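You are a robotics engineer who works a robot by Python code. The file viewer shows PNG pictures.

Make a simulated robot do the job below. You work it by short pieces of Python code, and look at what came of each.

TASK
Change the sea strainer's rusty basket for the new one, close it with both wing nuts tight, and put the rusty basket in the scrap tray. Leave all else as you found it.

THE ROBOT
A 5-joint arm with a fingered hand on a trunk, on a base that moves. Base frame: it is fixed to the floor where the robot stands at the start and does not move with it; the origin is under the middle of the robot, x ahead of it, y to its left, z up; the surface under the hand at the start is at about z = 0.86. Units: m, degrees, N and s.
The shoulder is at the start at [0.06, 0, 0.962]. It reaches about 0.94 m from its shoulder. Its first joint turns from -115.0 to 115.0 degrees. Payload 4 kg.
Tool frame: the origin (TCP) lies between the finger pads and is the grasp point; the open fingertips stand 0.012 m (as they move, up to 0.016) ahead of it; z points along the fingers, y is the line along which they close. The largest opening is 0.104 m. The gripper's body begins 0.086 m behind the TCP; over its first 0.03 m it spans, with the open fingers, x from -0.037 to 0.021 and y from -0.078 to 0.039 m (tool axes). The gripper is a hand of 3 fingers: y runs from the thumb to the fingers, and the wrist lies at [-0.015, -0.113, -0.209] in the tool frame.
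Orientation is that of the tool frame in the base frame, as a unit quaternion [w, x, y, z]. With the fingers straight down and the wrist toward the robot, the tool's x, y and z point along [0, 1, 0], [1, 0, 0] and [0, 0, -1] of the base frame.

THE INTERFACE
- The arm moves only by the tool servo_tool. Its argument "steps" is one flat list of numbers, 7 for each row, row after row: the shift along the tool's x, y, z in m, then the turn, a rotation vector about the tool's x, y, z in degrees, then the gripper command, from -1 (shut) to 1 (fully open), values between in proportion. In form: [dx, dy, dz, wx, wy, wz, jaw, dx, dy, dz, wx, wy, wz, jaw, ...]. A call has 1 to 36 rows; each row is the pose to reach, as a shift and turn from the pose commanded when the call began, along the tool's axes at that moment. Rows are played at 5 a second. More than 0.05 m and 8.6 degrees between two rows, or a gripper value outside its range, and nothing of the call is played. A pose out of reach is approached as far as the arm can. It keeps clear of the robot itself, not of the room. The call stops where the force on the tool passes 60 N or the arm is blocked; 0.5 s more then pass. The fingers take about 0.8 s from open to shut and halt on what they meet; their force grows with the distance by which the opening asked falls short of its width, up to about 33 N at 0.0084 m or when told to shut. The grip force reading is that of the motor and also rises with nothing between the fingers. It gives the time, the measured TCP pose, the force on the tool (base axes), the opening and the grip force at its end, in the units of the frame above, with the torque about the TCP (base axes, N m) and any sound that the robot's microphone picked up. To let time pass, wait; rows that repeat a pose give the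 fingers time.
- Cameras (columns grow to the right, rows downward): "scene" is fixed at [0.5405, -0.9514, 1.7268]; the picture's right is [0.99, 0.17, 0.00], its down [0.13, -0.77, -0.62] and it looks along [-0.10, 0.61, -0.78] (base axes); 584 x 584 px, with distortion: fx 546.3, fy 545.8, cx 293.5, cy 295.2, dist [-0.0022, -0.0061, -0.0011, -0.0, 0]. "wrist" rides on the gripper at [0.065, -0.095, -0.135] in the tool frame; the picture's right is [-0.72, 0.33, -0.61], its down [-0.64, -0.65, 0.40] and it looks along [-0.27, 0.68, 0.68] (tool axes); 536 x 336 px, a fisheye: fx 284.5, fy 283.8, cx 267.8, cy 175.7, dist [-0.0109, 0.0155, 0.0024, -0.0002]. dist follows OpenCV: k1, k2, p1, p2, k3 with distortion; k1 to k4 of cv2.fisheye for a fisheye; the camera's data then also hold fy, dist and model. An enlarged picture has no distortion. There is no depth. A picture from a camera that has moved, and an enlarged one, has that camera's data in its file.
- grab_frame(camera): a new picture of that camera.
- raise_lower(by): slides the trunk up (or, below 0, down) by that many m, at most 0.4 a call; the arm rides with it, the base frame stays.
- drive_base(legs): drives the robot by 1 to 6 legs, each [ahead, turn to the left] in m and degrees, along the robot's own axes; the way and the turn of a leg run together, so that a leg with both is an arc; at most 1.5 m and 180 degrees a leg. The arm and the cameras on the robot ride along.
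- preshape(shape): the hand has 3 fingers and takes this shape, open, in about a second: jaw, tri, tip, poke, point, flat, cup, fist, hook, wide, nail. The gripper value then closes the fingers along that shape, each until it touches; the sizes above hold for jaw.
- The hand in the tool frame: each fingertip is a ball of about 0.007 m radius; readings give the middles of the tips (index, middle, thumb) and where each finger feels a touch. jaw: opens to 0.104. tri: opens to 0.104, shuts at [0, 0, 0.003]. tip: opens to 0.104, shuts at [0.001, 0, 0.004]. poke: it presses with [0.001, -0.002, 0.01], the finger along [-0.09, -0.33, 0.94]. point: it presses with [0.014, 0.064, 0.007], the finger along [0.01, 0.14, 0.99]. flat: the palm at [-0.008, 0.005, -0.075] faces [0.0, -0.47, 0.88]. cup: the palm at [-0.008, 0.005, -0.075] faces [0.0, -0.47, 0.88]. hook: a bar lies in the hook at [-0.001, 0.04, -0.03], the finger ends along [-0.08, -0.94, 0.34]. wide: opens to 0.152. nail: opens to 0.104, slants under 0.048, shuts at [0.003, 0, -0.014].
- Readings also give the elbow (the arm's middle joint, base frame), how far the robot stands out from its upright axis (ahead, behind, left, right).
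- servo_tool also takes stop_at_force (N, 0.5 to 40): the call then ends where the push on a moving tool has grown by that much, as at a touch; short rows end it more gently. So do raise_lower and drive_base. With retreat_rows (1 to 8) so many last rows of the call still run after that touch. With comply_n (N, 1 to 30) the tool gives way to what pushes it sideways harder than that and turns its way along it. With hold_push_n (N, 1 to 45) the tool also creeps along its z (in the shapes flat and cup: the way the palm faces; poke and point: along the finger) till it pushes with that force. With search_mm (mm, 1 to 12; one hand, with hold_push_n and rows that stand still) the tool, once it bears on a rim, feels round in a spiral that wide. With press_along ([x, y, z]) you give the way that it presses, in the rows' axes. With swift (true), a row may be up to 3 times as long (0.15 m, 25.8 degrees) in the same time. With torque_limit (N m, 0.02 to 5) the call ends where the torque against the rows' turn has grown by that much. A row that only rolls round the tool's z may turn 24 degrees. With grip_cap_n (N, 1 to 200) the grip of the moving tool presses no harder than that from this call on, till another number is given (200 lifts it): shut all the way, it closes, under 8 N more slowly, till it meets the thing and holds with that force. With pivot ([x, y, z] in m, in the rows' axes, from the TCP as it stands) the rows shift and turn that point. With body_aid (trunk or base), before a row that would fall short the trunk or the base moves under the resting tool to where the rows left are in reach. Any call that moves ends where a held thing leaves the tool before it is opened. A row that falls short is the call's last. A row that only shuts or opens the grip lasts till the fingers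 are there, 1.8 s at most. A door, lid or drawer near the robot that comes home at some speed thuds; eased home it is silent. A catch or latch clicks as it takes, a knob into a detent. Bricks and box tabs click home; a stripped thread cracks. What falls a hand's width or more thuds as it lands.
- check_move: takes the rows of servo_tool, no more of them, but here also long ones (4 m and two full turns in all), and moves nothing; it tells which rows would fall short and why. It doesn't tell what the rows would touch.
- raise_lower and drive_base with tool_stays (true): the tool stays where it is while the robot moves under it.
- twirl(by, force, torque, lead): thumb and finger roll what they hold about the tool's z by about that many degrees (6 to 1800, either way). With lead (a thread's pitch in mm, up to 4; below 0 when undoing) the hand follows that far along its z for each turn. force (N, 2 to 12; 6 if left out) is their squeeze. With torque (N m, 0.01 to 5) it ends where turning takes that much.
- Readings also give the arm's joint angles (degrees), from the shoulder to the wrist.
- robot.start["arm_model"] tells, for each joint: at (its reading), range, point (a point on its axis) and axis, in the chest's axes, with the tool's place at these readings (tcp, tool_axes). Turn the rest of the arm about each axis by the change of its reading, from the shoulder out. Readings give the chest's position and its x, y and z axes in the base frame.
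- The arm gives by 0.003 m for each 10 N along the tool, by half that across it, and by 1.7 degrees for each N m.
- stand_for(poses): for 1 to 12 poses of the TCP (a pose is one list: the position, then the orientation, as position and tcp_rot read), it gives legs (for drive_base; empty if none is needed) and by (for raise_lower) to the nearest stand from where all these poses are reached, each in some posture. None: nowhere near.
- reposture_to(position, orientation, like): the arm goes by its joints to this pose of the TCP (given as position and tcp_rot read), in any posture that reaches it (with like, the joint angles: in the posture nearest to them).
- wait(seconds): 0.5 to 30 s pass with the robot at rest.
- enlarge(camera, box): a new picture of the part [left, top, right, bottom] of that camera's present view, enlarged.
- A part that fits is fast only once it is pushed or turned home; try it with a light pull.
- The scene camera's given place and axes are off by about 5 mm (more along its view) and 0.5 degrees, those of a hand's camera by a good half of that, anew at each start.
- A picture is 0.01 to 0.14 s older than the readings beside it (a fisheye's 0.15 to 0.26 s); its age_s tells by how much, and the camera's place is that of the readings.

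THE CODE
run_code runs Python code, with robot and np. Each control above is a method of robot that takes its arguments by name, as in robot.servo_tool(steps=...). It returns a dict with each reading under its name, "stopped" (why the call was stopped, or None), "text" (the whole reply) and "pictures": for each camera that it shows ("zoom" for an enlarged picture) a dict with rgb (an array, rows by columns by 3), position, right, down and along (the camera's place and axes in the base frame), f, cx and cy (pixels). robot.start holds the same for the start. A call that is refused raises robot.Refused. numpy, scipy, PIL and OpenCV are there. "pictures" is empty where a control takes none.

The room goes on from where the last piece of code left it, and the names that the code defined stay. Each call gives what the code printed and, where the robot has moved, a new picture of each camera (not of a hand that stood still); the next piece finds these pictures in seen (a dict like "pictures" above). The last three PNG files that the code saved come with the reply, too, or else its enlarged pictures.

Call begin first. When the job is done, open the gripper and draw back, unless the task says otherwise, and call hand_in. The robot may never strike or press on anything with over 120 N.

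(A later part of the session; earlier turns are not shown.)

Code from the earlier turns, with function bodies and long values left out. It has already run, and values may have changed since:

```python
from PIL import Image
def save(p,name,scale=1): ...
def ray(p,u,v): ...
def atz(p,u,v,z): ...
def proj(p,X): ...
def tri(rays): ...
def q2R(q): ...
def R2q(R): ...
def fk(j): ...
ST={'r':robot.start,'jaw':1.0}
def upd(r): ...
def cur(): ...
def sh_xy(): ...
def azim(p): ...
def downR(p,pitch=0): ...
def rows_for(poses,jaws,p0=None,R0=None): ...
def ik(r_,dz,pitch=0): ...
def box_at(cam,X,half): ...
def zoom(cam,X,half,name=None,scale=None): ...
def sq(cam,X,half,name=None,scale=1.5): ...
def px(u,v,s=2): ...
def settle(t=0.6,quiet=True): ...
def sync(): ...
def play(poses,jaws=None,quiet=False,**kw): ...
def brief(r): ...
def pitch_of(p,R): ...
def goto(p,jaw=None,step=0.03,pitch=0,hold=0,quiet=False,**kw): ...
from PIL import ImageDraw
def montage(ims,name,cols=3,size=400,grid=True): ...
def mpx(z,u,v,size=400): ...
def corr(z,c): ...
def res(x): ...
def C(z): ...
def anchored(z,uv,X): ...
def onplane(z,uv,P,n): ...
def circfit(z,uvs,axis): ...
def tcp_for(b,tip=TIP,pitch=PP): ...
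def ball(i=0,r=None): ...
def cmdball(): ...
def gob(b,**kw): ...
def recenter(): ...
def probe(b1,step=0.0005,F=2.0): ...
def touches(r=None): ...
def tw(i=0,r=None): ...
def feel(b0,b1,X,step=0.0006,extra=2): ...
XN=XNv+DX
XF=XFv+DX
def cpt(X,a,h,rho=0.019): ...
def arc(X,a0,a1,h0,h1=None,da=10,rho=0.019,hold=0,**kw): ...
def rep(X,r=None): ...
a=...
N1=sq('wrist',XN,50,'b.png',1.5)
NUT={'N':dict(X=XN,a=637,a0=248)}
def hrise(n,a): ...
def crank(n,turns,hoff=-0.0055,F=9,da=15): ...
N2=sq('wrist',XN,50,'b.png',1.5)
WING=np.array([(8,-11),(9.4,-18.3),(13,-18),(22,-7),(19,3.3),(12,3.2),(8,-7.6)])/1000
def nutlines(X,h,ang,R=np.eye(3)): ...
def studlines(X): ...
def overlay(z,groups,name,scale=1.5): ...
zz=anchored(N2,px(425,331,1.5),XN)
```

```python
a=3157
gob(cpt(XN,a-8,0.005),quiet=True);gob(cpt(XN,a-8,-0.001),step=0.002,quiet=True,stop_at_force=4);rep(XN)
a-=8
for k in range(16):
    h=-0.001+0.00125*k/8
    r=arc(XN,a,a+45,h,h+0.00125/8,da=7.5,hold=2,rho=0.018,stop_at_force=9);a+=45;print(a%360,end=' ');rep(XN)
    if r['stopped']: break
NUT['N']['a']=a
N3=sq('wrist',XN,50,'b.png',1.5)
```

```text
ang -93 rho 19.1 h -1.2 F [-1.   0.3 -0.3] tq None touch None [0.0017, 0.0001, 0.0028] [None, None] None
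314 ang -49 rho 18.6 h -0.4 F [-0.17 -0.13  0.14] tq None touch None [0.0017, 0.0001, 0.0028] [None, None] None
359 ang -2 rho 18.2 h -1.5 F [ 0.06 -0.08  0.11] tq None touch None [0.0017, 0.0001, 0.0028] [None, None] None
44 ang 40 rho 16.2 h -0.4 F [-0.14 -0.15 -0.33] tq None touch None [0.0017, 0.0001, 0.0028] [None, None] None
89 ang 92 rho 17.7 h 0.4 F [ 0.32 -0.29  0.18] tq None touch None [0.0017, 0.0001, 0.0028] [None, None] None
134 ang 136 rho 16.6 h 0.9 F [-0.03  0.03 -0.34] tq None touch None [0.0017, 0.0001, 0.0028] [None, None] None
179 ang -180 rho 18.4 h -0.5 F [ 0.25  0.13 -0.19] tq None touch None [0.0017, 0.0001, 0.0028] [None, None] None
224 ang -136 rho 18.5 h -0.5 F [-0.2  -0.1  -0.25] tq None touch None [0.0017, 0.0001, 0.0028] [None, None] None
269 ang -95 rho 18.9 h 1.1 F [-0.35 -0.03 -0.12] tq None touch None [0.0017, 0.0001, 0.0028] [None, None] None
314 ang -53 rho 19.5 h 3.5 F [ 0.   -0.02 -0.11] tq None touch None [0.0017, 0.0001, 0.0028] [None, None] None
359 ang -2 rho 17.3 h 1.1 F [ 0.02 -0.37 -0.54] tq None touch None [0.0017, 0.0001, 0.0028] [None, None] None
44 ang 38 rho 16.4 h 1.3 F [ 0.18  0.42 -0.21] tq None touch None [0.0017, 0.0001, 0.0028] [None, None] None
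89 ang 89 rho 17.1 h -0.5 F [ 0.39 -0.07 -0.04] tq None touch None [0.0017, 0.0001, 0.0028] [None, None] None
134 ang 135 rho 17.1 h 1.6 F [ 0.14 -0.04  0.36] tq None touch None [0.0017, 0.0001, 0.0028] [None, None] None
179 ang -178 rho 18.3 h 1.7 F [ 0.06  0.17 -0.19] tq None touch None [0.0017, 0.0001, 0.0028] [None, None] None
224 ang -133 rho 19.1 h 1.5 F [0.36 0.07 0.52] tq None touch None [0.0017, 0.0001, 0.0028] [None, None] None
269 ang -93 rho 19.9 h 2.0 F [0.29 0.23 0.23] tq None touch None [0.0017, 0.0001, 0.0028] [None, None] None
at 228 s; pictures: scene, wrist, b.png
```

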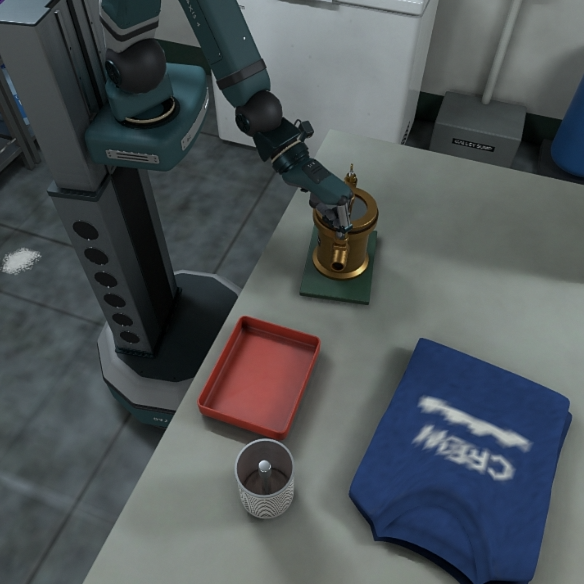

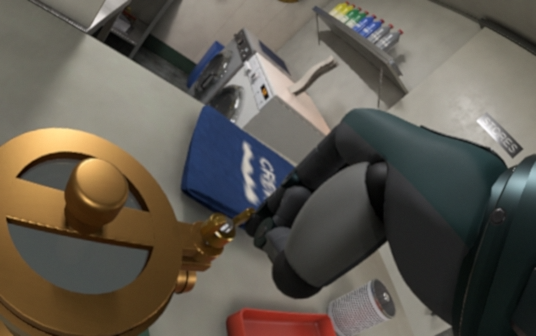

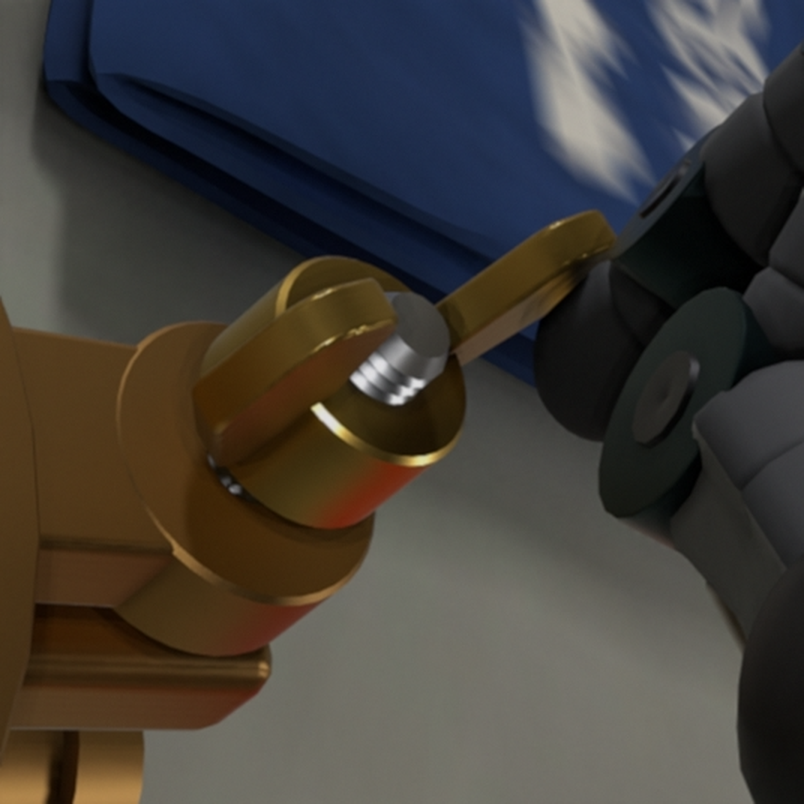

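```python
gob(cpt(XN,NUT['N']['a']-15,0.002),quiet=True);gob(cpt(XN,NUT['N']['a']-15,0.045),quiet=True,step=0.015)
gob(XF+[0.018,0,0.045],quiet=True);print(recenter())
for sx in (1,-1):
    gob(XF+[sx*0.018,0,0.02],quiet=True);gob(XF+[sx*0.015,0,-0.002],quiet=True,step=0.005,stop_at_force=4)
    feel(XF+[sx*0.015,0,-0.002],XF+[sx*0.006,0,-0.002],XF,extra=2)
    if sx==1: gob(XF+[sx*0.018,0,0.02],quiet=True)
gob(cpt(XF,180,-0.006),step=0.003,quiet=True,stop_at_force=4);rep(XF)
arc(XF,180,238,-0.006,da=5,hold=2,stop_at_force=5);rep(XF)
a=238
while a<300:
    r=arc(XF,a,a+3,-0.006,da=1.5,hold=3);a+=3;print(a,end=' ');rep(XF)
    if np.linalg.norm(r['ft_force'])>22 or r['stopped']: break
NUT['F']=dict(X=XF,a=a,a0=249)
F_0=sq('wrist',XF,50,'b.png',1.5)
```

```text
[-1.3  0.3 -1.8]
cmd [ 7.8 -0.  -2. ] ball [ 9.9 -1.5  0.2] touch [ 5.   0.2 -0.9] [-0.19, -0.2, 0.09] [0.002, -0.0002, 0.0026]
cmd [ 7.2 -0.  -2. ] ball [ 9.4 -1.7  0.1] touch [ 3.8 -0.7 -1.3] [1.22, 0.0, 0.46] [0.002, -0.0002, 0.0026]
cmd [ 6.6 -0.  -2. ] ball [ 8.4 -2.  -0.3] touch [ 2.8 -0.6 -1.4] [0.49, 0.15, 0.08] [0.002, 0.0007, 0.003]
cmd [-12.  -0.  -2.] ball [-9.3 -2.  -1.5] touch [-1.8 -1.9 -1.6] [-1.11, -0.16, 0.1] [0.0021, -0.0002, 0.0037]
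cmd [-11.4  -0.   -2. ] ball [-9.6 -1.6 -1. ] touch [-1.9 -0.8 -1.3] [-1.04, -0.52, -0.22] [0.0022, -0.0009, 0.003]
cmd [-10.8  -0.   -2. ] ball [-10.1  -1.3  -0.1] touch [-2.3 -0.5 -0.4] [-1.65, -1.18, -0.58] [0.0022, -0.0009, 0.003]
ang -176 rho 16.1 h -4.3 F [ 0.7 -1.   0.2] tq None touch None [0.0018, 0.0001, 0.0029] [None, None] None
ang -114 rho 19.8 h -4.9 F [0.01 0.12 0.19] tq None touch None [0.0018, 0.0001, 0.0029] [None, None] None
241 ang -117 rho 19.5 h -3.3 F [-1.17 -0.5   0.07] tq -0.021 touch [  0.2 -18.3  -1.9] [0.0022, -0.0013, 0.003] [None, None] None
244 ang -116 rho 19.6 h -3.1 F [-2.34  0.81 -0.19] tq -0.041 touch [  0.2 -17.7  -1.8] [0.0022, -0.0013, 0.003] [None, None] None
247 ang -105 rho 21.1 h -3.5 F [-1.7   0.11  0.18] tq None touch None [0.0017, 0.0007, 0.0038] [None, None] None
250 ang -106 rho 19.1 h -4.5 F [-0.35 -0.35 -0.17] tq None touch None [0.0017, 0.0007, 0.0038] [None, None] None
253 ang -102 rho 19.8 h -3.5 F [-1.23  0.23  0.06] tq -0.02 touch [  4.8 -17.   -2.1] [0.0022, 0.0001, 0.0028] [None, None] None
256 ang -101 rho 19.6 h -3.4 F [-1.73 -0.82  0.32] tq -0.037 touch [  5.3 -19.2  -2.1] [0.0022, 0.0001, 0.0028] [None, None] None
259 ang -101 rho 19.3 h -2.8 F [-0.76 -0.08  0.2 ] tq None touch None [0.0027, -0.0012, 0.0023] [None, None] None
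262 ang -97 rho 18.9 h -4.1 F [-1.05 -0.63 -0.17] tq -0.022 touch [  4.9 -17.9  -1.1] [0.0032, -0.0005, 0.0037] [None, None] None
265 ang -84 rho 20.0 h -2.6 F [-2.38 -0.72  0.17] tq -0.044 touch [  8.4 -16.    3.1] [0.0023, 0.0023, 0.0031] [None, None] None
268 ang -89 rho 20.7 h -4.8 F [-0.68 -0.08  0.47] tq -0.012 touch [  6.6 -17.1   1.5] [0.0016, -0.0007, 0.0032] [None, None] None
271 ang -85 rho 20.5 h -4.5 F [-1.77 -0.42  0.13] tq -0.031 touch [  7.5 -16.    3.2] [0.0021, 0.0002, 0.0036] [None, None] None
274 ang -81 rho 20.1 h -2.6 F [-2.3  -1.13  0.29] tq -0.046 touch [  8.8 -15.9   3.3] [0.0021, 0.0013, 0.0021] [None, None] None
277 ang -79 rho 19.6 h -2.7 F [-2.12 -1.01 -0.04] tq -0.043 touch [  9.1 -15.8  -0.5] [0.0021, 0.0013, 0.0021] [None, None] None
280 ang -78 rho 19.9 h -2.8 F [-1.62 -1.13 -0.13] tq -0.037 touch [  9.5 -16.    2.5] [0.002, 0.0, 0.0025] [None, None] None
283 ang -86 rho 16.3 h -3.8 F [-0.52 -0.87  0.06] tq -0.014 touch [  7.8 -13.3   1.7] [0.0037, -0.0044, 0.0009] [None, None] None
286 ang -68 rho 21.7 h -4.4 F [-2.1  -0.31  0.14] tq -0.036 touch [ 11.1 -15.3  -0.4] [0.0018, 0.0024, 0.004] [None, None] None
289 ang -68 rho 22.3 h -4.5 F [-1.18 -1.66  0.73] tq -0.038 touch [ 11.7 -16.1   1.2] [0.0017, 0.0007, 0.0037] [None, None] None
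292 ang -80 rho 15.8 h -3.8 F [-0.36 -1.89  0.27] tq -0.022 touch [  9.3 -11.3   2.6] [0.0028, -0.0058, 0.0005] [None, None] None
295 ang -65 rho 20.8 h -3.6 F [-2.12 -0.86 -0.22] tq -0.045 touch [ 14.6 -15.1  -1.3] [0.0023, -0.0004, 0.0024] [None, None] None
298 ang -52 rho 23.8 h -3.4 F [ 0.02 -1.21  0.15] tq -0.017 touch [ 14.5 -16.   -4.2] [0.0025, 0.003, 0.0038] [None, None] None
301 ang -64 rho 18.2 h -3.7 F [-0.66 -2.59 -0.15] tq -0.04 touch [ 12.5 -11.    2.6] [0.0025, -0.0026, 0.0015] [None, None] None
at 284 s; pictures: scene, wrist, b.png
```

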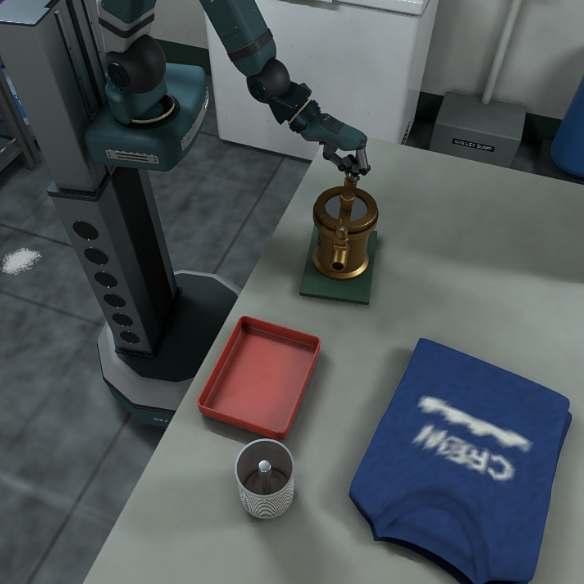

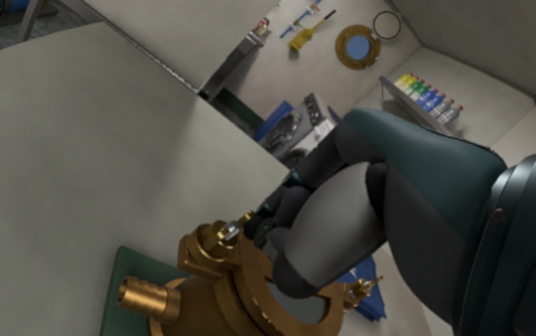

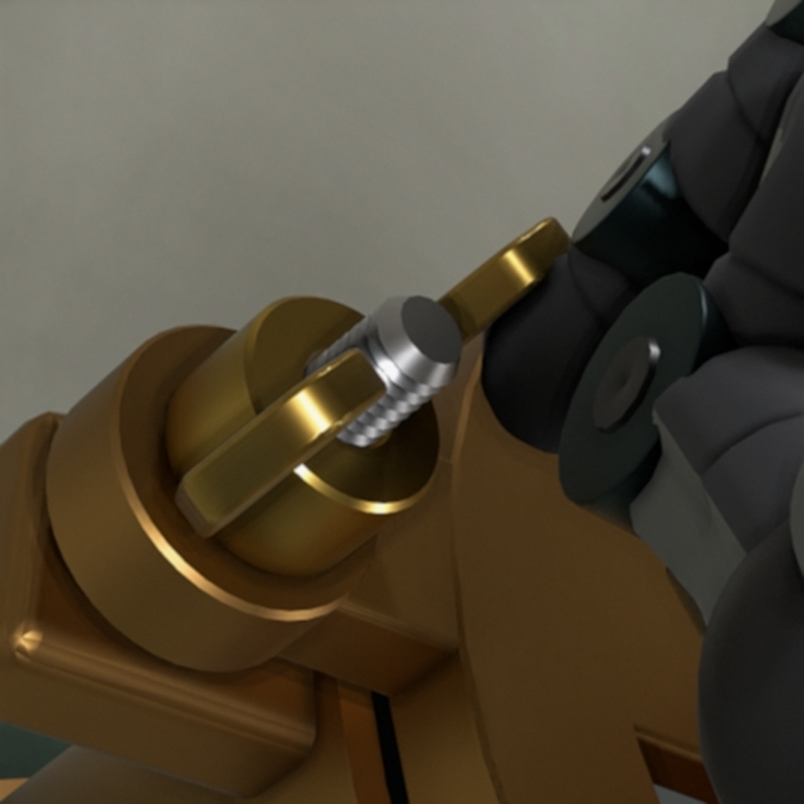

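```python
a=301
for k in range(18):
    h0=-0.007+min(0.0057,(a-249)/360*0.0016);h1=-0.007+min(0.0057,(a+90-249)/360*0.0016)
    r=arc(XF,a,a+90,h0,h1,da=10,hold=3,rho=0.018,stop_at_force=9);a+=90;print(a,round((a-243)/360,2),end=' ');rep(XF)
    if r['stopped']: break
NUT['F']['a']=a
F_1=sq('wrist',XF,50,'b.png',1.5)
```

```text
391 0.41 ang 21 rho 24.4 h -4.1 F [ 0.86 -1.75  0.05] tq None touch None [0.0025, 0.0046, 0.0045] [None, None] None
481 0.66 ang 106 rho 17.2 h -4.4 F [-0.26  0.11 -0.28] tq None touch None [0.0017, 0.0001, 0.0025] [None, None] None
at 290 s; pictures: scene, wrist, b.png
```

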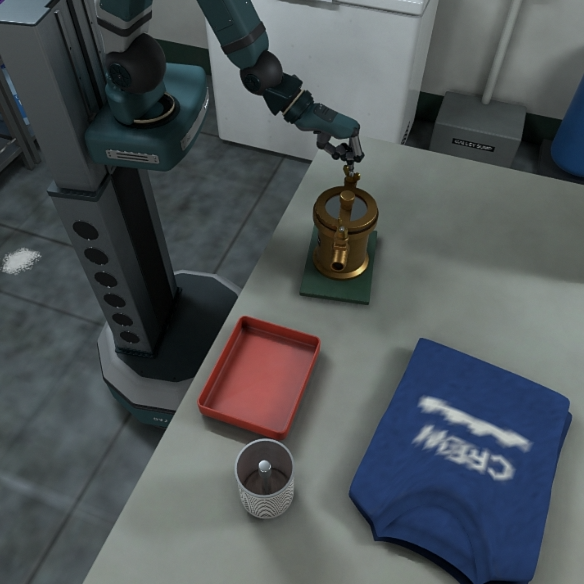

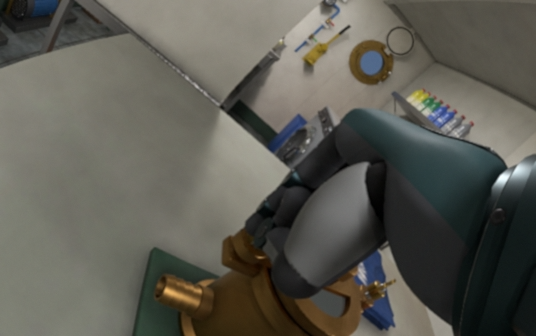

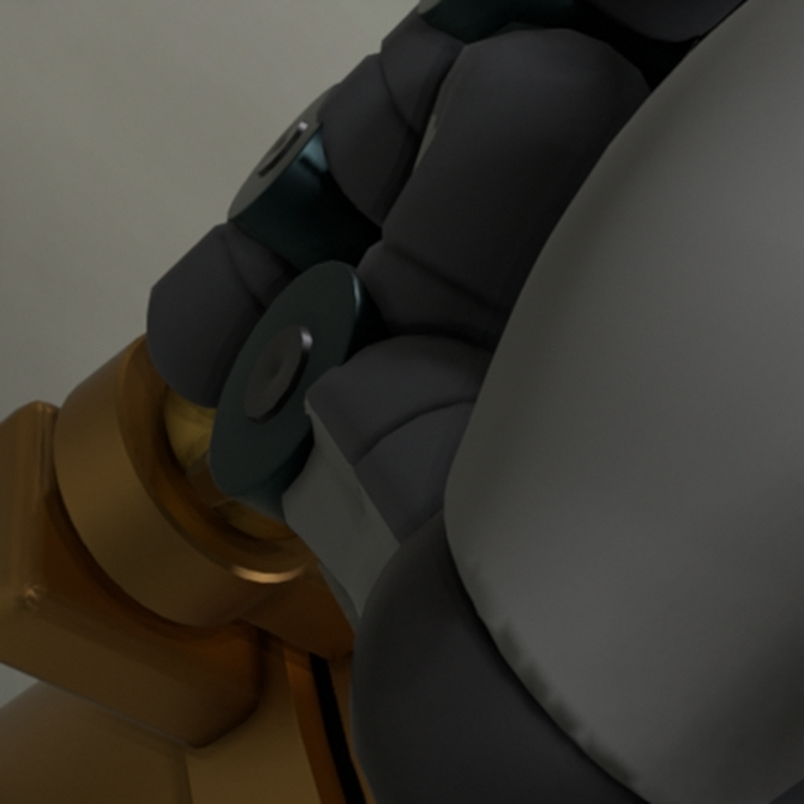

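```python
print(ST['last']['text'])
b=cmdball();gob(b+[0,0,0.03],step=0.006,quiet=True,stop_at_force=5);print(ST['last']['stopped'])
def recenter(d=0.004):
    p0,R0=ST['cmd'];ds=[]
    for o in ([d,0,d],[-d,0,0],[0,d,d],[0,-d,0],[0,0,d],[0,0,0]):
        goto(p0+o,pitch=pitch_of(p0,R0),quiet=True,hold=3);ds.append(cur()[0]-ST['cmd'][0])
    m=np.mean(ds,0);ST['cmd']=(ST['cmd'][0]+m,ST['cmd'][1]);return (m*1000).round(1),(np.std(ds,0)*1000).round(1)
print(recenter())
gob(cpt(XF,250,0.025),quiet=True);settle()
F_1=sq('wrist',XF,50,'b.png',1.5);sq('scene',XF,20,'a.png',1.3)
```

```text
clock: 289.1
position: [0.5013, -0.0959, 1.0441]
tcp_rot: [0.13, 0.778, 0.606, 0.1]
ft_force: [0.2, 2.2, 0.8]
torque: [0.0, 0.02, 0.0]
grip_width: 0.0001
gripper_force: 0.0
shape: poke
fingertips: [[0.0026, -0.0067, -0.0002], [-0.0089, -0.0033, -0.0469], [0.006, -0.0035, -0.0411]]
touch: [[-0.0017, -0.0077, -0.0033], -, -]
joint angles: [14.1, 5.4, 0.0, 145.2, 0.0, -26.5, 0.0]
elbow: [0.1271, -0.016, 1.4972]
joints allow a turn about the tool's z of: [0.0, 0.0]
trunk travel left (down, up): [-0.674, 0.316]
robot x, y, heading: [0.002, 0.0012, 0.0]
stands out: [0.532, 0.286, 0.326, 0.326]
chest position: [0.0004, -0.0007, 1.1607]
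chest axes: [[1.0, -0.0004, 0.0002], [0.0004, 1.0, -0.0002], [-0.0002, 0.0002, 1.0]]
stopped in row 10: the force on the tool changed by as much as was asked; the commanded pose now lies on the row's line, as far along as the tool got
None
(array([-0.1,  0.6,  0.3]), array([0.4, 0.7, 0.8]))
at 299 s; pictures: scene, wrist, b.png, a.png
```

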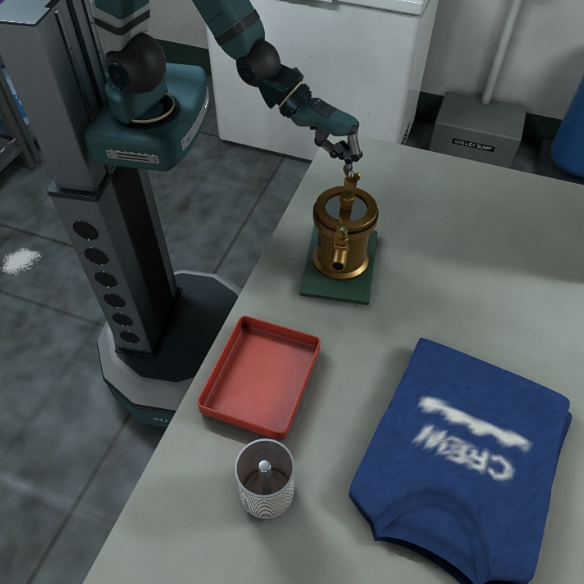

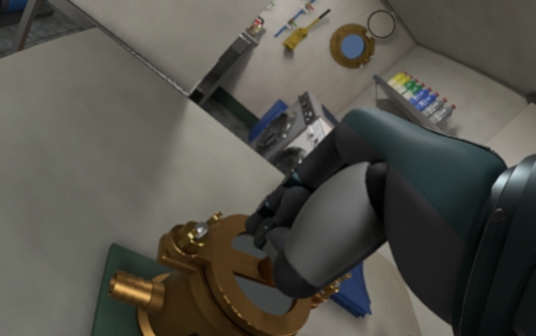

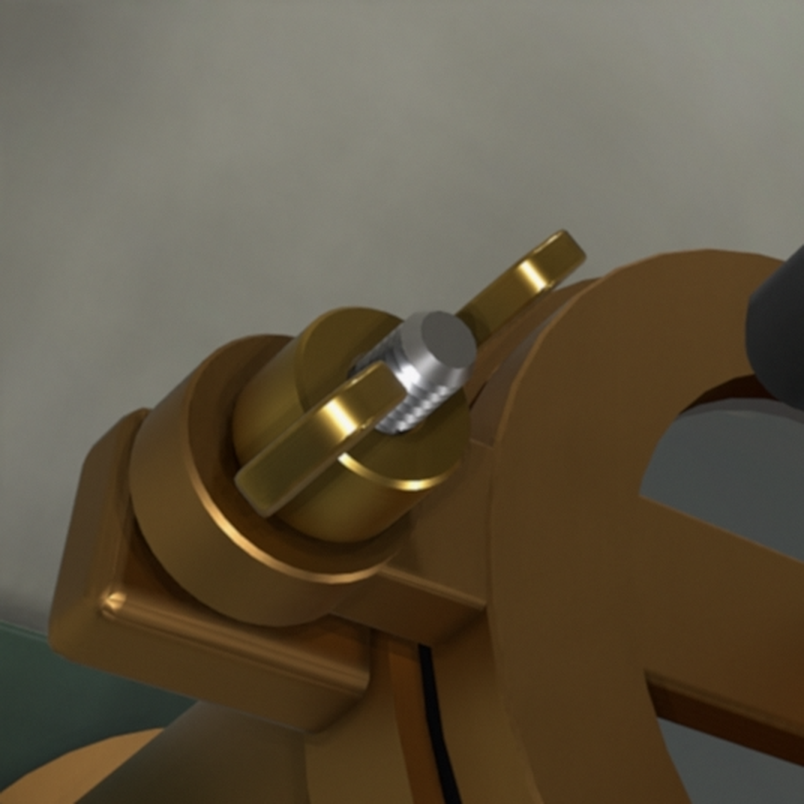

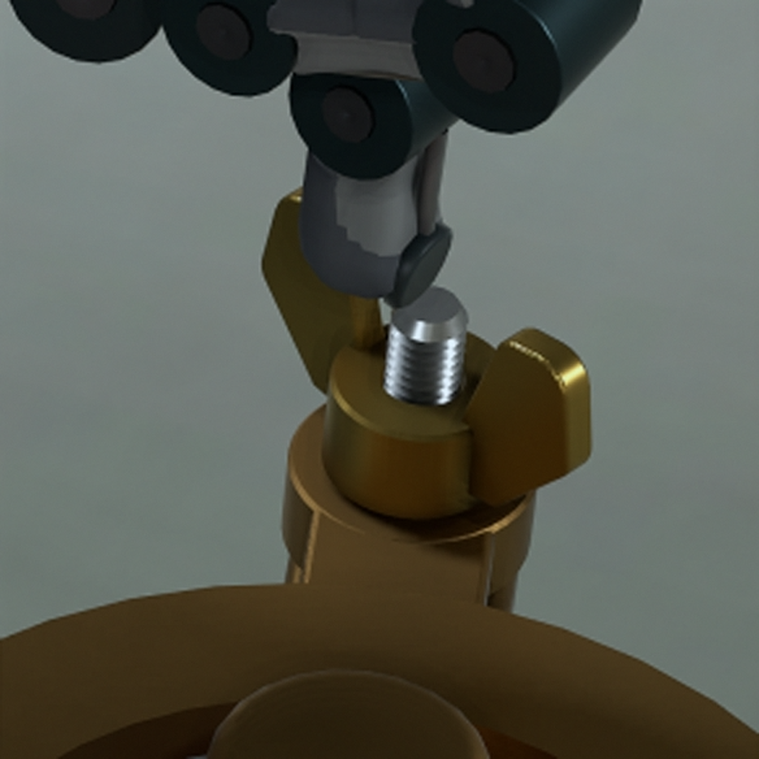

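```python
gob(cpt(XF,250,0.11),quiet=True)
r=upd(robot.raise_lower(by=-0.05));settle();sync();ST['cmd']=(ST['cmd'][0],ST['cmd'][1]);print(r['chest position'],ST['r']['joint angles'])
gob(cpt(XF,250,0.03),quiet=True);print(recenter())
gob(cpt(XF,250,-0.005),step=0.005,quiet=True,stop_at_force=4);rep(XF);print(ST['r']['joint angles'])
a=250+180  # count of nut turning continues from the other wing
A0=243
for k in range(16):
    h0=-0.007+min(0.0057,(a-A0)/360*0.0016);h1=-0.007+min(0.0057,(a+90-A0)/360*0.0016)
    r=arc(XF,a-180,a+90-180,h0,h1,da=10,hold=2,rho=0.018,stop_at_force=16);a+=90;print(a,round((a-A0)/360,2),end=' ');rep(XF,r)
    if r['stopped']: break
NUT['F']['a']=a-180
F_1=sq('wrist',XF,50,'b.png',1.5)
```

```text
[0.0008, -0.001, 1.1132] [18.7, -10.3, 0.0, 137.1, 0.0, -2.8, -0.2]
(array([ 1.2, -1.2,  1. ]), array([0.6, 0.8, 0.4]))
ang -110 rho 20.0 h -4.1 F [ 0.3 -0.3  0.6] tq None touch None [0.0017, 0.0001, 0.0025] [None, None] None
[18.5, -1.8, 0.0, 141.7, 0.0, -15.9, -0.1]
520 0.77 ang -26 rho 17.6 h -6.0 F [-1.15 -2.47  0.16] tq -0.044 touch [17.1 -1.8  2.8] [0.0016, -0.0001, 0.0035] [None, None] None
610 1.02 ang 66 rho 17.1 h -5.1 F [ 2.43 -0.9   0.09] tq -0.042 touch [ 3.4 16.1 -4.8] [0.0012, 0.0003, 0.0031] [None, None] None
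700 1.27 ang 157 rho 19.6 h -4.6 F [0.43 3.25 0.21] tq -0.041 touch [-12.4   2.4  -1.2] [0.0029, -0.0024, 0.0025] [None, None] None
790 1.52 ang -110 rho 19.9 h -3.9 F [-2.39  1.24  0.34] tq -0.041 touch [  1.  -17.8  -2.5] [0.0014, 0.0005, 0.0032] [None, None] None
880 1.77 ang -24 rho 23.7 h -2.6 F [ 0.66 -2.4   0.61] tq -0.045 touch [20.  -4.7  4.4] [0.0021, 0.004, 0.0046] [None, None] None
970 2.02 ang 65 rho 17.4 h -2.9 F [ 2.57 -1.28  0.27] tq -0.049 touch [ 2.2 17.9  3.9] [0.0016, 0.0008, 0.003] [None, None] None
1060 2.27 ang 158 rho 20.6 h -1.9 F [ 0.63  2.52 -0.54] tq -0.033 touch [-12.5   2.4   0.8] [0.0018, -0.0023, 0.0015] [None, None] None
1150 2.52 ang -103 rho 19.7 h -2.2 F [-0.78  0.01 -0.25] tq -0.014 touch [  2.5 -18.4   0.7] [0.0022, 0.0022, 0.0034] [None, None] None
1240 2.77 ang -25 rho 19.2 h -1.7 F [-0.37 -1.74  0.18] tq -0.033 touch [18.2 -2.6  4.5] [0.0017, 0.0014, 0.004] [None, None] None
1330 3.02 ang 64 rho 17.3 h -2.9 F [ 1.88 -1.41  0.13] tq -0.037 touch [ 3.7 17.2  6.2] [0.0017, 0.0014, 0.004] [None, None] None
1420 3.27 ang 160 rho 19.3 h -1.0 F [0.86 3.24 0.31] tq -0.046 touch [-13.8   1.3  -3.5] [0.0015, -0.0008, 0.0026] [None, None] None
1510 3.52 ang -102 rho 18.6 h -0.7 F [-2.31  0.54 -0.17] tq -0.039 touch [  3.5 -17.9   2.2] [0.0026, 0.0036, 0.0038] [None, None] None
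1600 3.77 ang -23 rho 22.7 h 0.7 F [-0.81 -2.24  0.2 ] tq -0.047 touch [19.5 -4.1  6.6] [0.0026, 0.0036, 0.0038] [None, None] None
1690 4.02 ang 59 rho 18.2 h -0.8 F [ 2.03 -1.57  0.69] tq -0.037 touch [ 3.2 16.   7.4] [0.0021, 0.0031, 0.0046] [None, None] None
1780 4.27 ang 159 rho 16.4 h -0.4 F [0.51 0.01 0.22] tq None touch None [0.0015, 0.0013, 0.0031] [None, None] None
1870 4.52 ang -106 rho 19.6 h -0.5 F [-0.07 -0.07 -0.23] tq None touch None [0.0015, 0.0013, 0.0031] [None, None] None
at 350 s; pictures: scene, wrist, b.png
```

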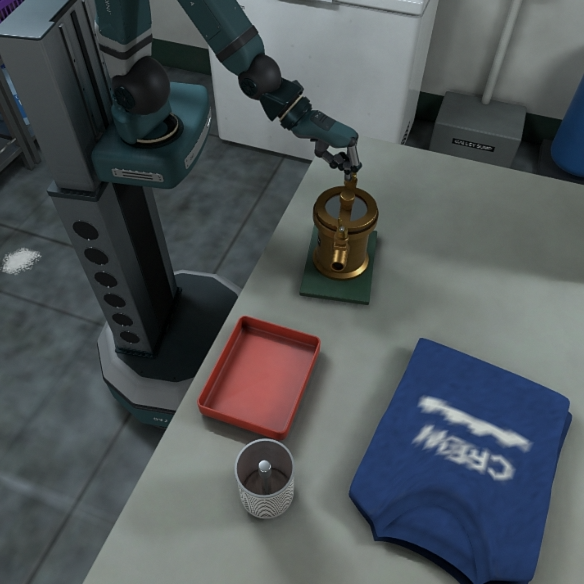

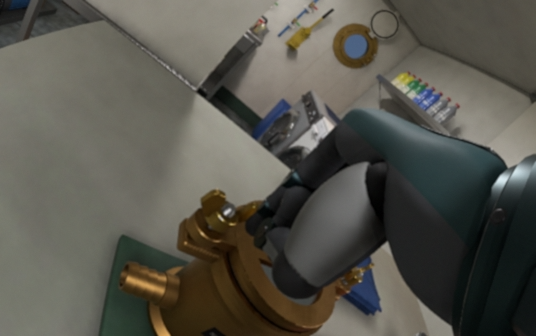

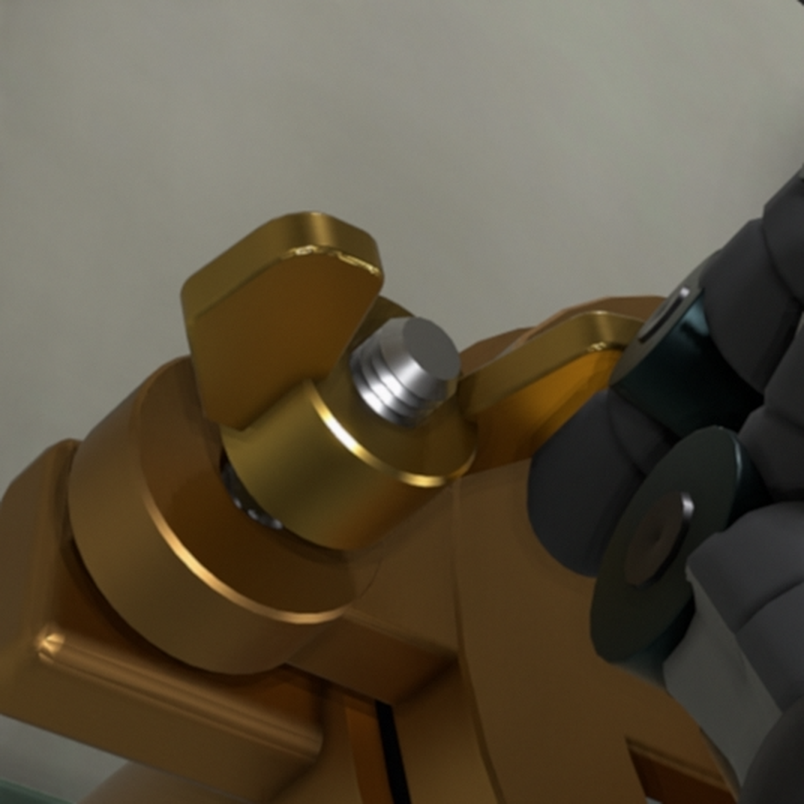

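```python
print(np.degrees(azim(XF)),np.degrees(azim(XN)))
arc(XF,250,405,-0.0013,da=7,hold=2,rho=0.018,stop_at_force=10);rep(XF)
arc(XF,405,385,-0.0013,da=7,rho=0.018);gob(cpt(XF,385,0.04),quiet=True,step=0.01)
gob(cpt(XN,240,0.04),quiet=True);gob(cpt(XN,240,-0.0013,0.018),quiet=True,step=0.005,stop_at_force=4);rep(XN)
arc(XN,240,389,-0.0013,da=7,hold=2,rho=0.018,stop_at_force=10);rep(XN)
arc(XN,389,369,-0.0013,da=7,rho=0.018);gob(cpt(XN,369,0.05),quiet=True,step=0.01)
goto(XN+[0,0,0.06],quiet=True)
for s in ('tri','tip','jaw'):
    r=upd(robot.preshape(shape=s));settle();print(s,ST['r']['fingertips'],ST['r']['grip_width'])
    for j in (-0.3,-0.62):
        goto(XN+[0,0,0.06],jaw=j,hold=4,quiet=True);print('  ',j,ST['r']['fingertips'],ST['r']['grip_width'])
goto(XN+[0,0,0.06],jaw=0,hold=3,quiet=True)
goto(XN+[-0.02,-0.02,0.04],hold=3,quiet=True);settle()
N4=sq('wrist',XN,45,'a.png',1.5)
goto(XF+[-0.02,-0.02,0.045],hold=3,quiet=True);settle()
F_2=sq('wrist',XF,45,'b.png',1.5)
```

```text
-15.716483148550381 -32.45528288147513
ang 39 rho 17.6 h -0.3 F [ 0.15 -0.4  -0.02] tq None touch None [0.0015, 0.0013, 0.0031] [None, None] None
ang -115 rho 19.1 h -1.2 F [0.3 0.2 0.4] tq None touch None [0.0015, 0.0013, 0.0031] [None, None] None
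ang 22 rho 17.2 h -0.7 F [-0.31 -0.43  0.21] tq None touch None [0.0015, 0.0013, 0.0031] [None, None] None
tri [[0.0097, 0.0589, 0.0032], [-0.0084, 0.0588, 0.0045], [-0.0001, -0.0596, 0.0018]] 0.1022
   -0.3 [[0.0089, 0.024, 0.0038], [-0.0088, 0.0249, 0.0036], [-0.0001, -0.0263, 0.002]] 0.0379
   -0.62 [[0.0094, 0.0164, 0.0042], [-0.0091, 0.0166, 0.0048], [-0.0003, -0.0182, 0.0015]] 0.0209
tip [[-0.0002, 0.0578, 0.0017], [-0.0084, -0.0041, -0.0469], [0.0002, -0.0586, 0.0008]] 0.092
   -0.3 [[0.0, 0.0247, 0.0048], [-0.0084, -0.0041, -0.0469], [0.0003, -0.0269, 0.0019]] 0.0341
   -0.62 [[-0.0002, 0.0183, 0.0037], [-0.0084, -0.0041, -0.0469], [-0.0005, -0.0174, 0.0032]] 0.0192
jaw [[0.006, 0.0579, 0.0038], [-0.0109, 0.059, 0.0042], [-0.0004, -0.0602, 0.0024]] 0.0968
   -0.3 [[0.0058, 0.0254, 0.0043], [-0.011, 0.0248, 0.0044], [-0.0003, -0.0256, 0.0031]] 0.0357
   -0.62 [[0.0056, 0.0174, 0.0039], [-0.011, 0.0165, 0.0042], [-0.0004, -0.0182, 0.0022]] 0.0187
at 395 s; pictures: scene, wrist, a.png, b.png
```

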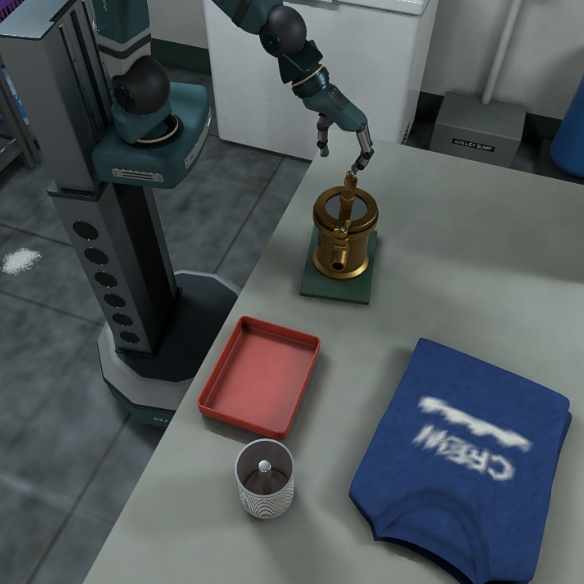

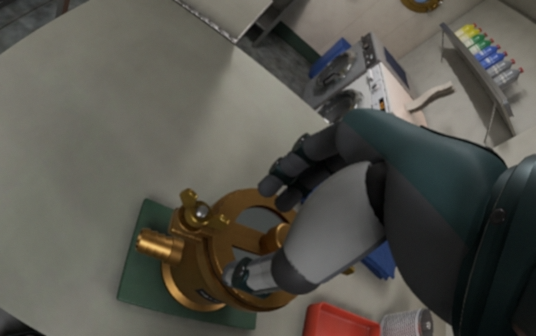

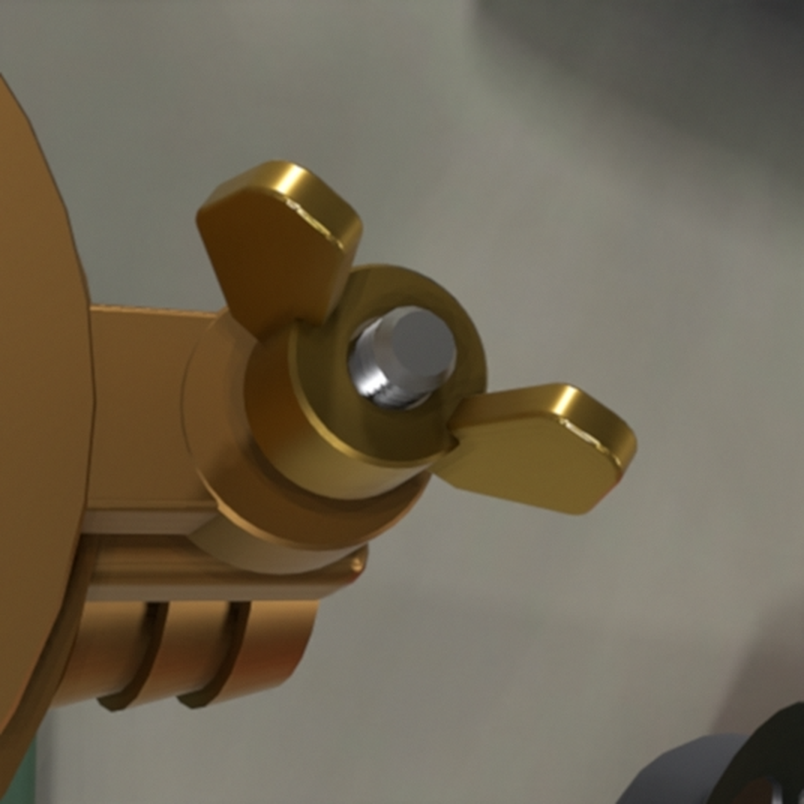

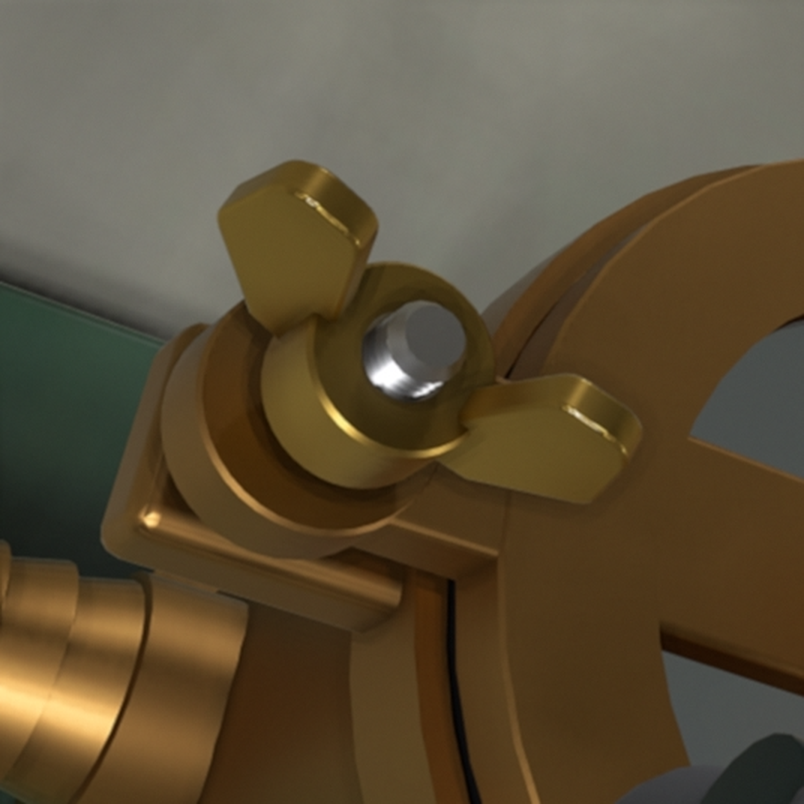

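```python
for z,uv,X,ang in ((N4,(421,341),XN,57.5),(F_2,(436,334),XF,74.3)):
    zz=anchored(z,px(*uv,1.5),X); print('vision stud', atz(C(z),*px(*uv,1.5),1.047))
XF=np.array([0.5088,-0.1118,1.0465])
GP=-4;GC=np.array([0.0,0.0004,0.0033])
def gog(c,**kw): return goto(tcp_for(c,GC,GP),pitch=GP,**kw)
def gcen(): p,R=cur(); return p+R@GC
def gcmd(): return ST['cmd'][0]+ST['cmd'][1]@GC
def balls(X): return [((ball(i)-X)*1000).round(1).tolist() for i in range(3)]
gog(XF+[0,0,0.05],quiet=True)
upd(robot.preshape(shape='tri'))
gog(XF+[0,0,0.025],jaw=-0.38,hold=3,quiet=True);print(recenter())
gog(XF+[0,0,-0.008],step=0.004,stop_at_force=4,hold=2);settle();print(balls(XF),(gcen()-XF)*1000)
sq('scene',XF,20,'a.png',1.3);G0=sq('wrist',XF,50,'b.png',1.5)
```

```text
vision stud [ 0.50796086 -0.26640841  1.047     ]
vision stud [ 0.50989507 -0.11162838  1.047     ]
(array([-0.6,  0.3,  0.5]), array([0.6, 0.4, 0.6]))
t 405.2 pos [0.5081, -0.1119, 1.0412] F [-0.9, -0.3, 0.1] T [0.0, 0.0, -0.03] w 0.0331 gf 0.1 stop None
   > mean force: [0.14, -0.16, -0.06]
[[24.3, 2.6, -7.4], [19.3, -15.6, -6.0], [-23.2, 6.3, -9.3]] [ 6.30956418e-03 -3.70827794e-01 -8.36392503e+00]
at 406 s; pictures: scene, wrist, a.png, b.png
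```

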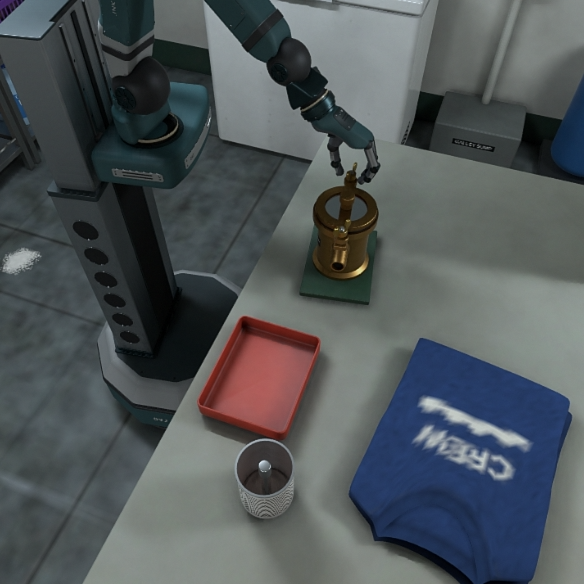

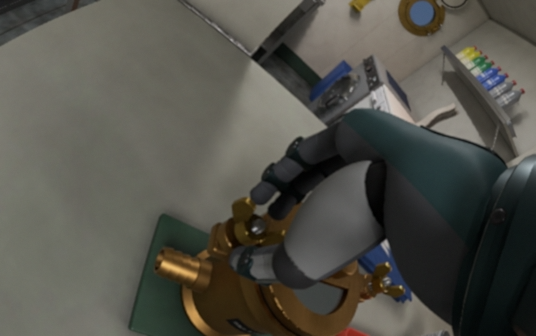

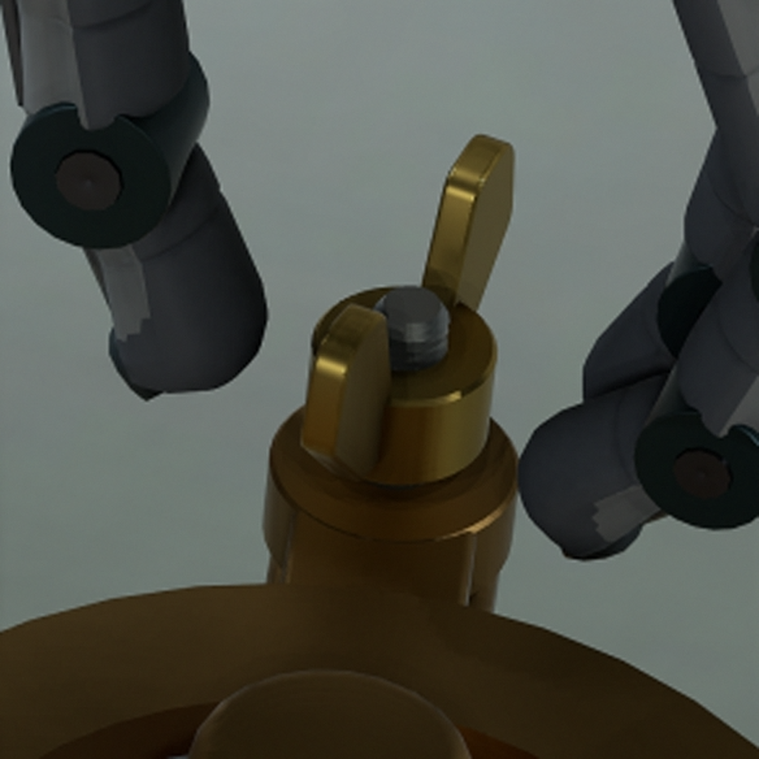

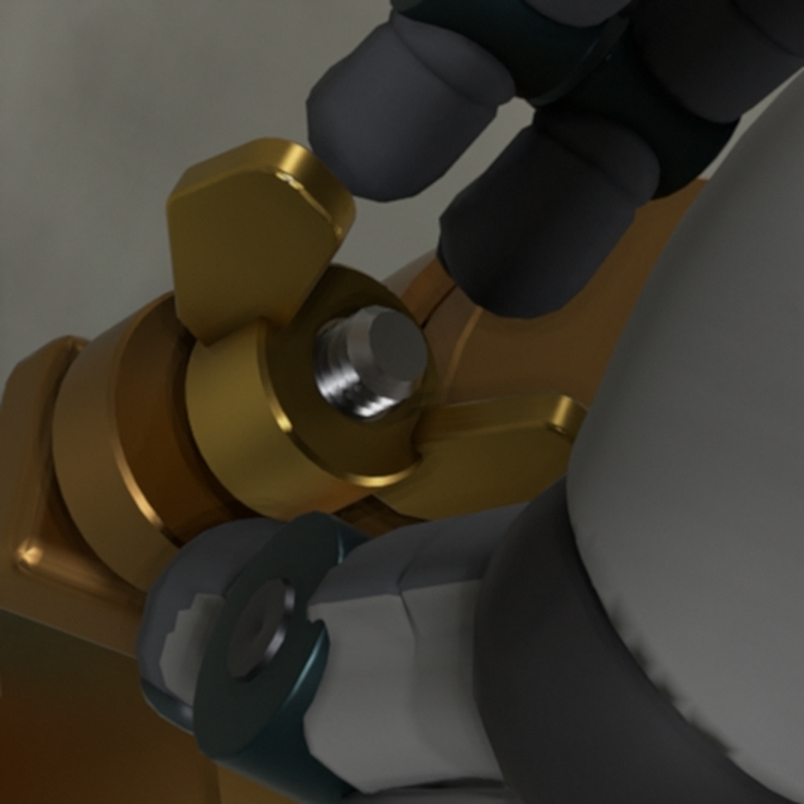

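```python
def balllines(z,r=None):
    L=[];t=np.radians(np.arange(0,361,15))
    for i in range(3):
        b=ball(i,r);d=b-z['position'];d/=np.linalg.norm(d);u=np.cross(d,[0,0,1]);u/=np.linalg.norm(u);v=np.cross(d,u)
        L.append(b+0.007*(np.outer(np.cos(t),u)+np.outer(np.sin(t),v)))
    return L
overlay(C(G0),[(balllines(C(G0)),'yellow'),(studlines(XF),'red'),(nutlines(XF,0.0058,74),'cyan')],'a.png')
def grip(j,hold=6,**kw):
    r=play([ST['cmd']]*hold,j,quiet=True,**kw);return r
def gstat(X):
    r=ST['r'];print('w',r['grip_width'],'gf',r['gripper_force'],'F',r.get('mean force'),'T',r['torque'],'gc',((gcen()-X)*1000).round(1),'\n  tips',r['fingertips'],'\n  touch',[None if tw(i) is None else ((tw(i)-X)*1000).round(1).tolist() for i in range(3)])
r=grip(-1,8,grip_cap_n=6);settle(0.8);gstat(XF)
G1=sq('wrist',XF,50,'b.png',1.5);sq('scene',XF,20,'c.png',1.3)
```

```text
w 0.0109 gf 5.8 F [0.16, -0.5, 0.1] T [-0.01, 0.02, -0.02] gc [ 0.1 -0.3 -8.3] 
  tips [[0.0096, 0.0105, 0.0037], [-0.0096, 0.0093, 0.0034], [0.0003, -0.0162, 0.0028]] 
  touch [[8.4, 4.6, -8.4], [2.7, -6.1, -7.8], [-9.3, 3.9, -8.4]]
at 410 s; pictures: scene, wrist, a.png, b.png, c.png
```

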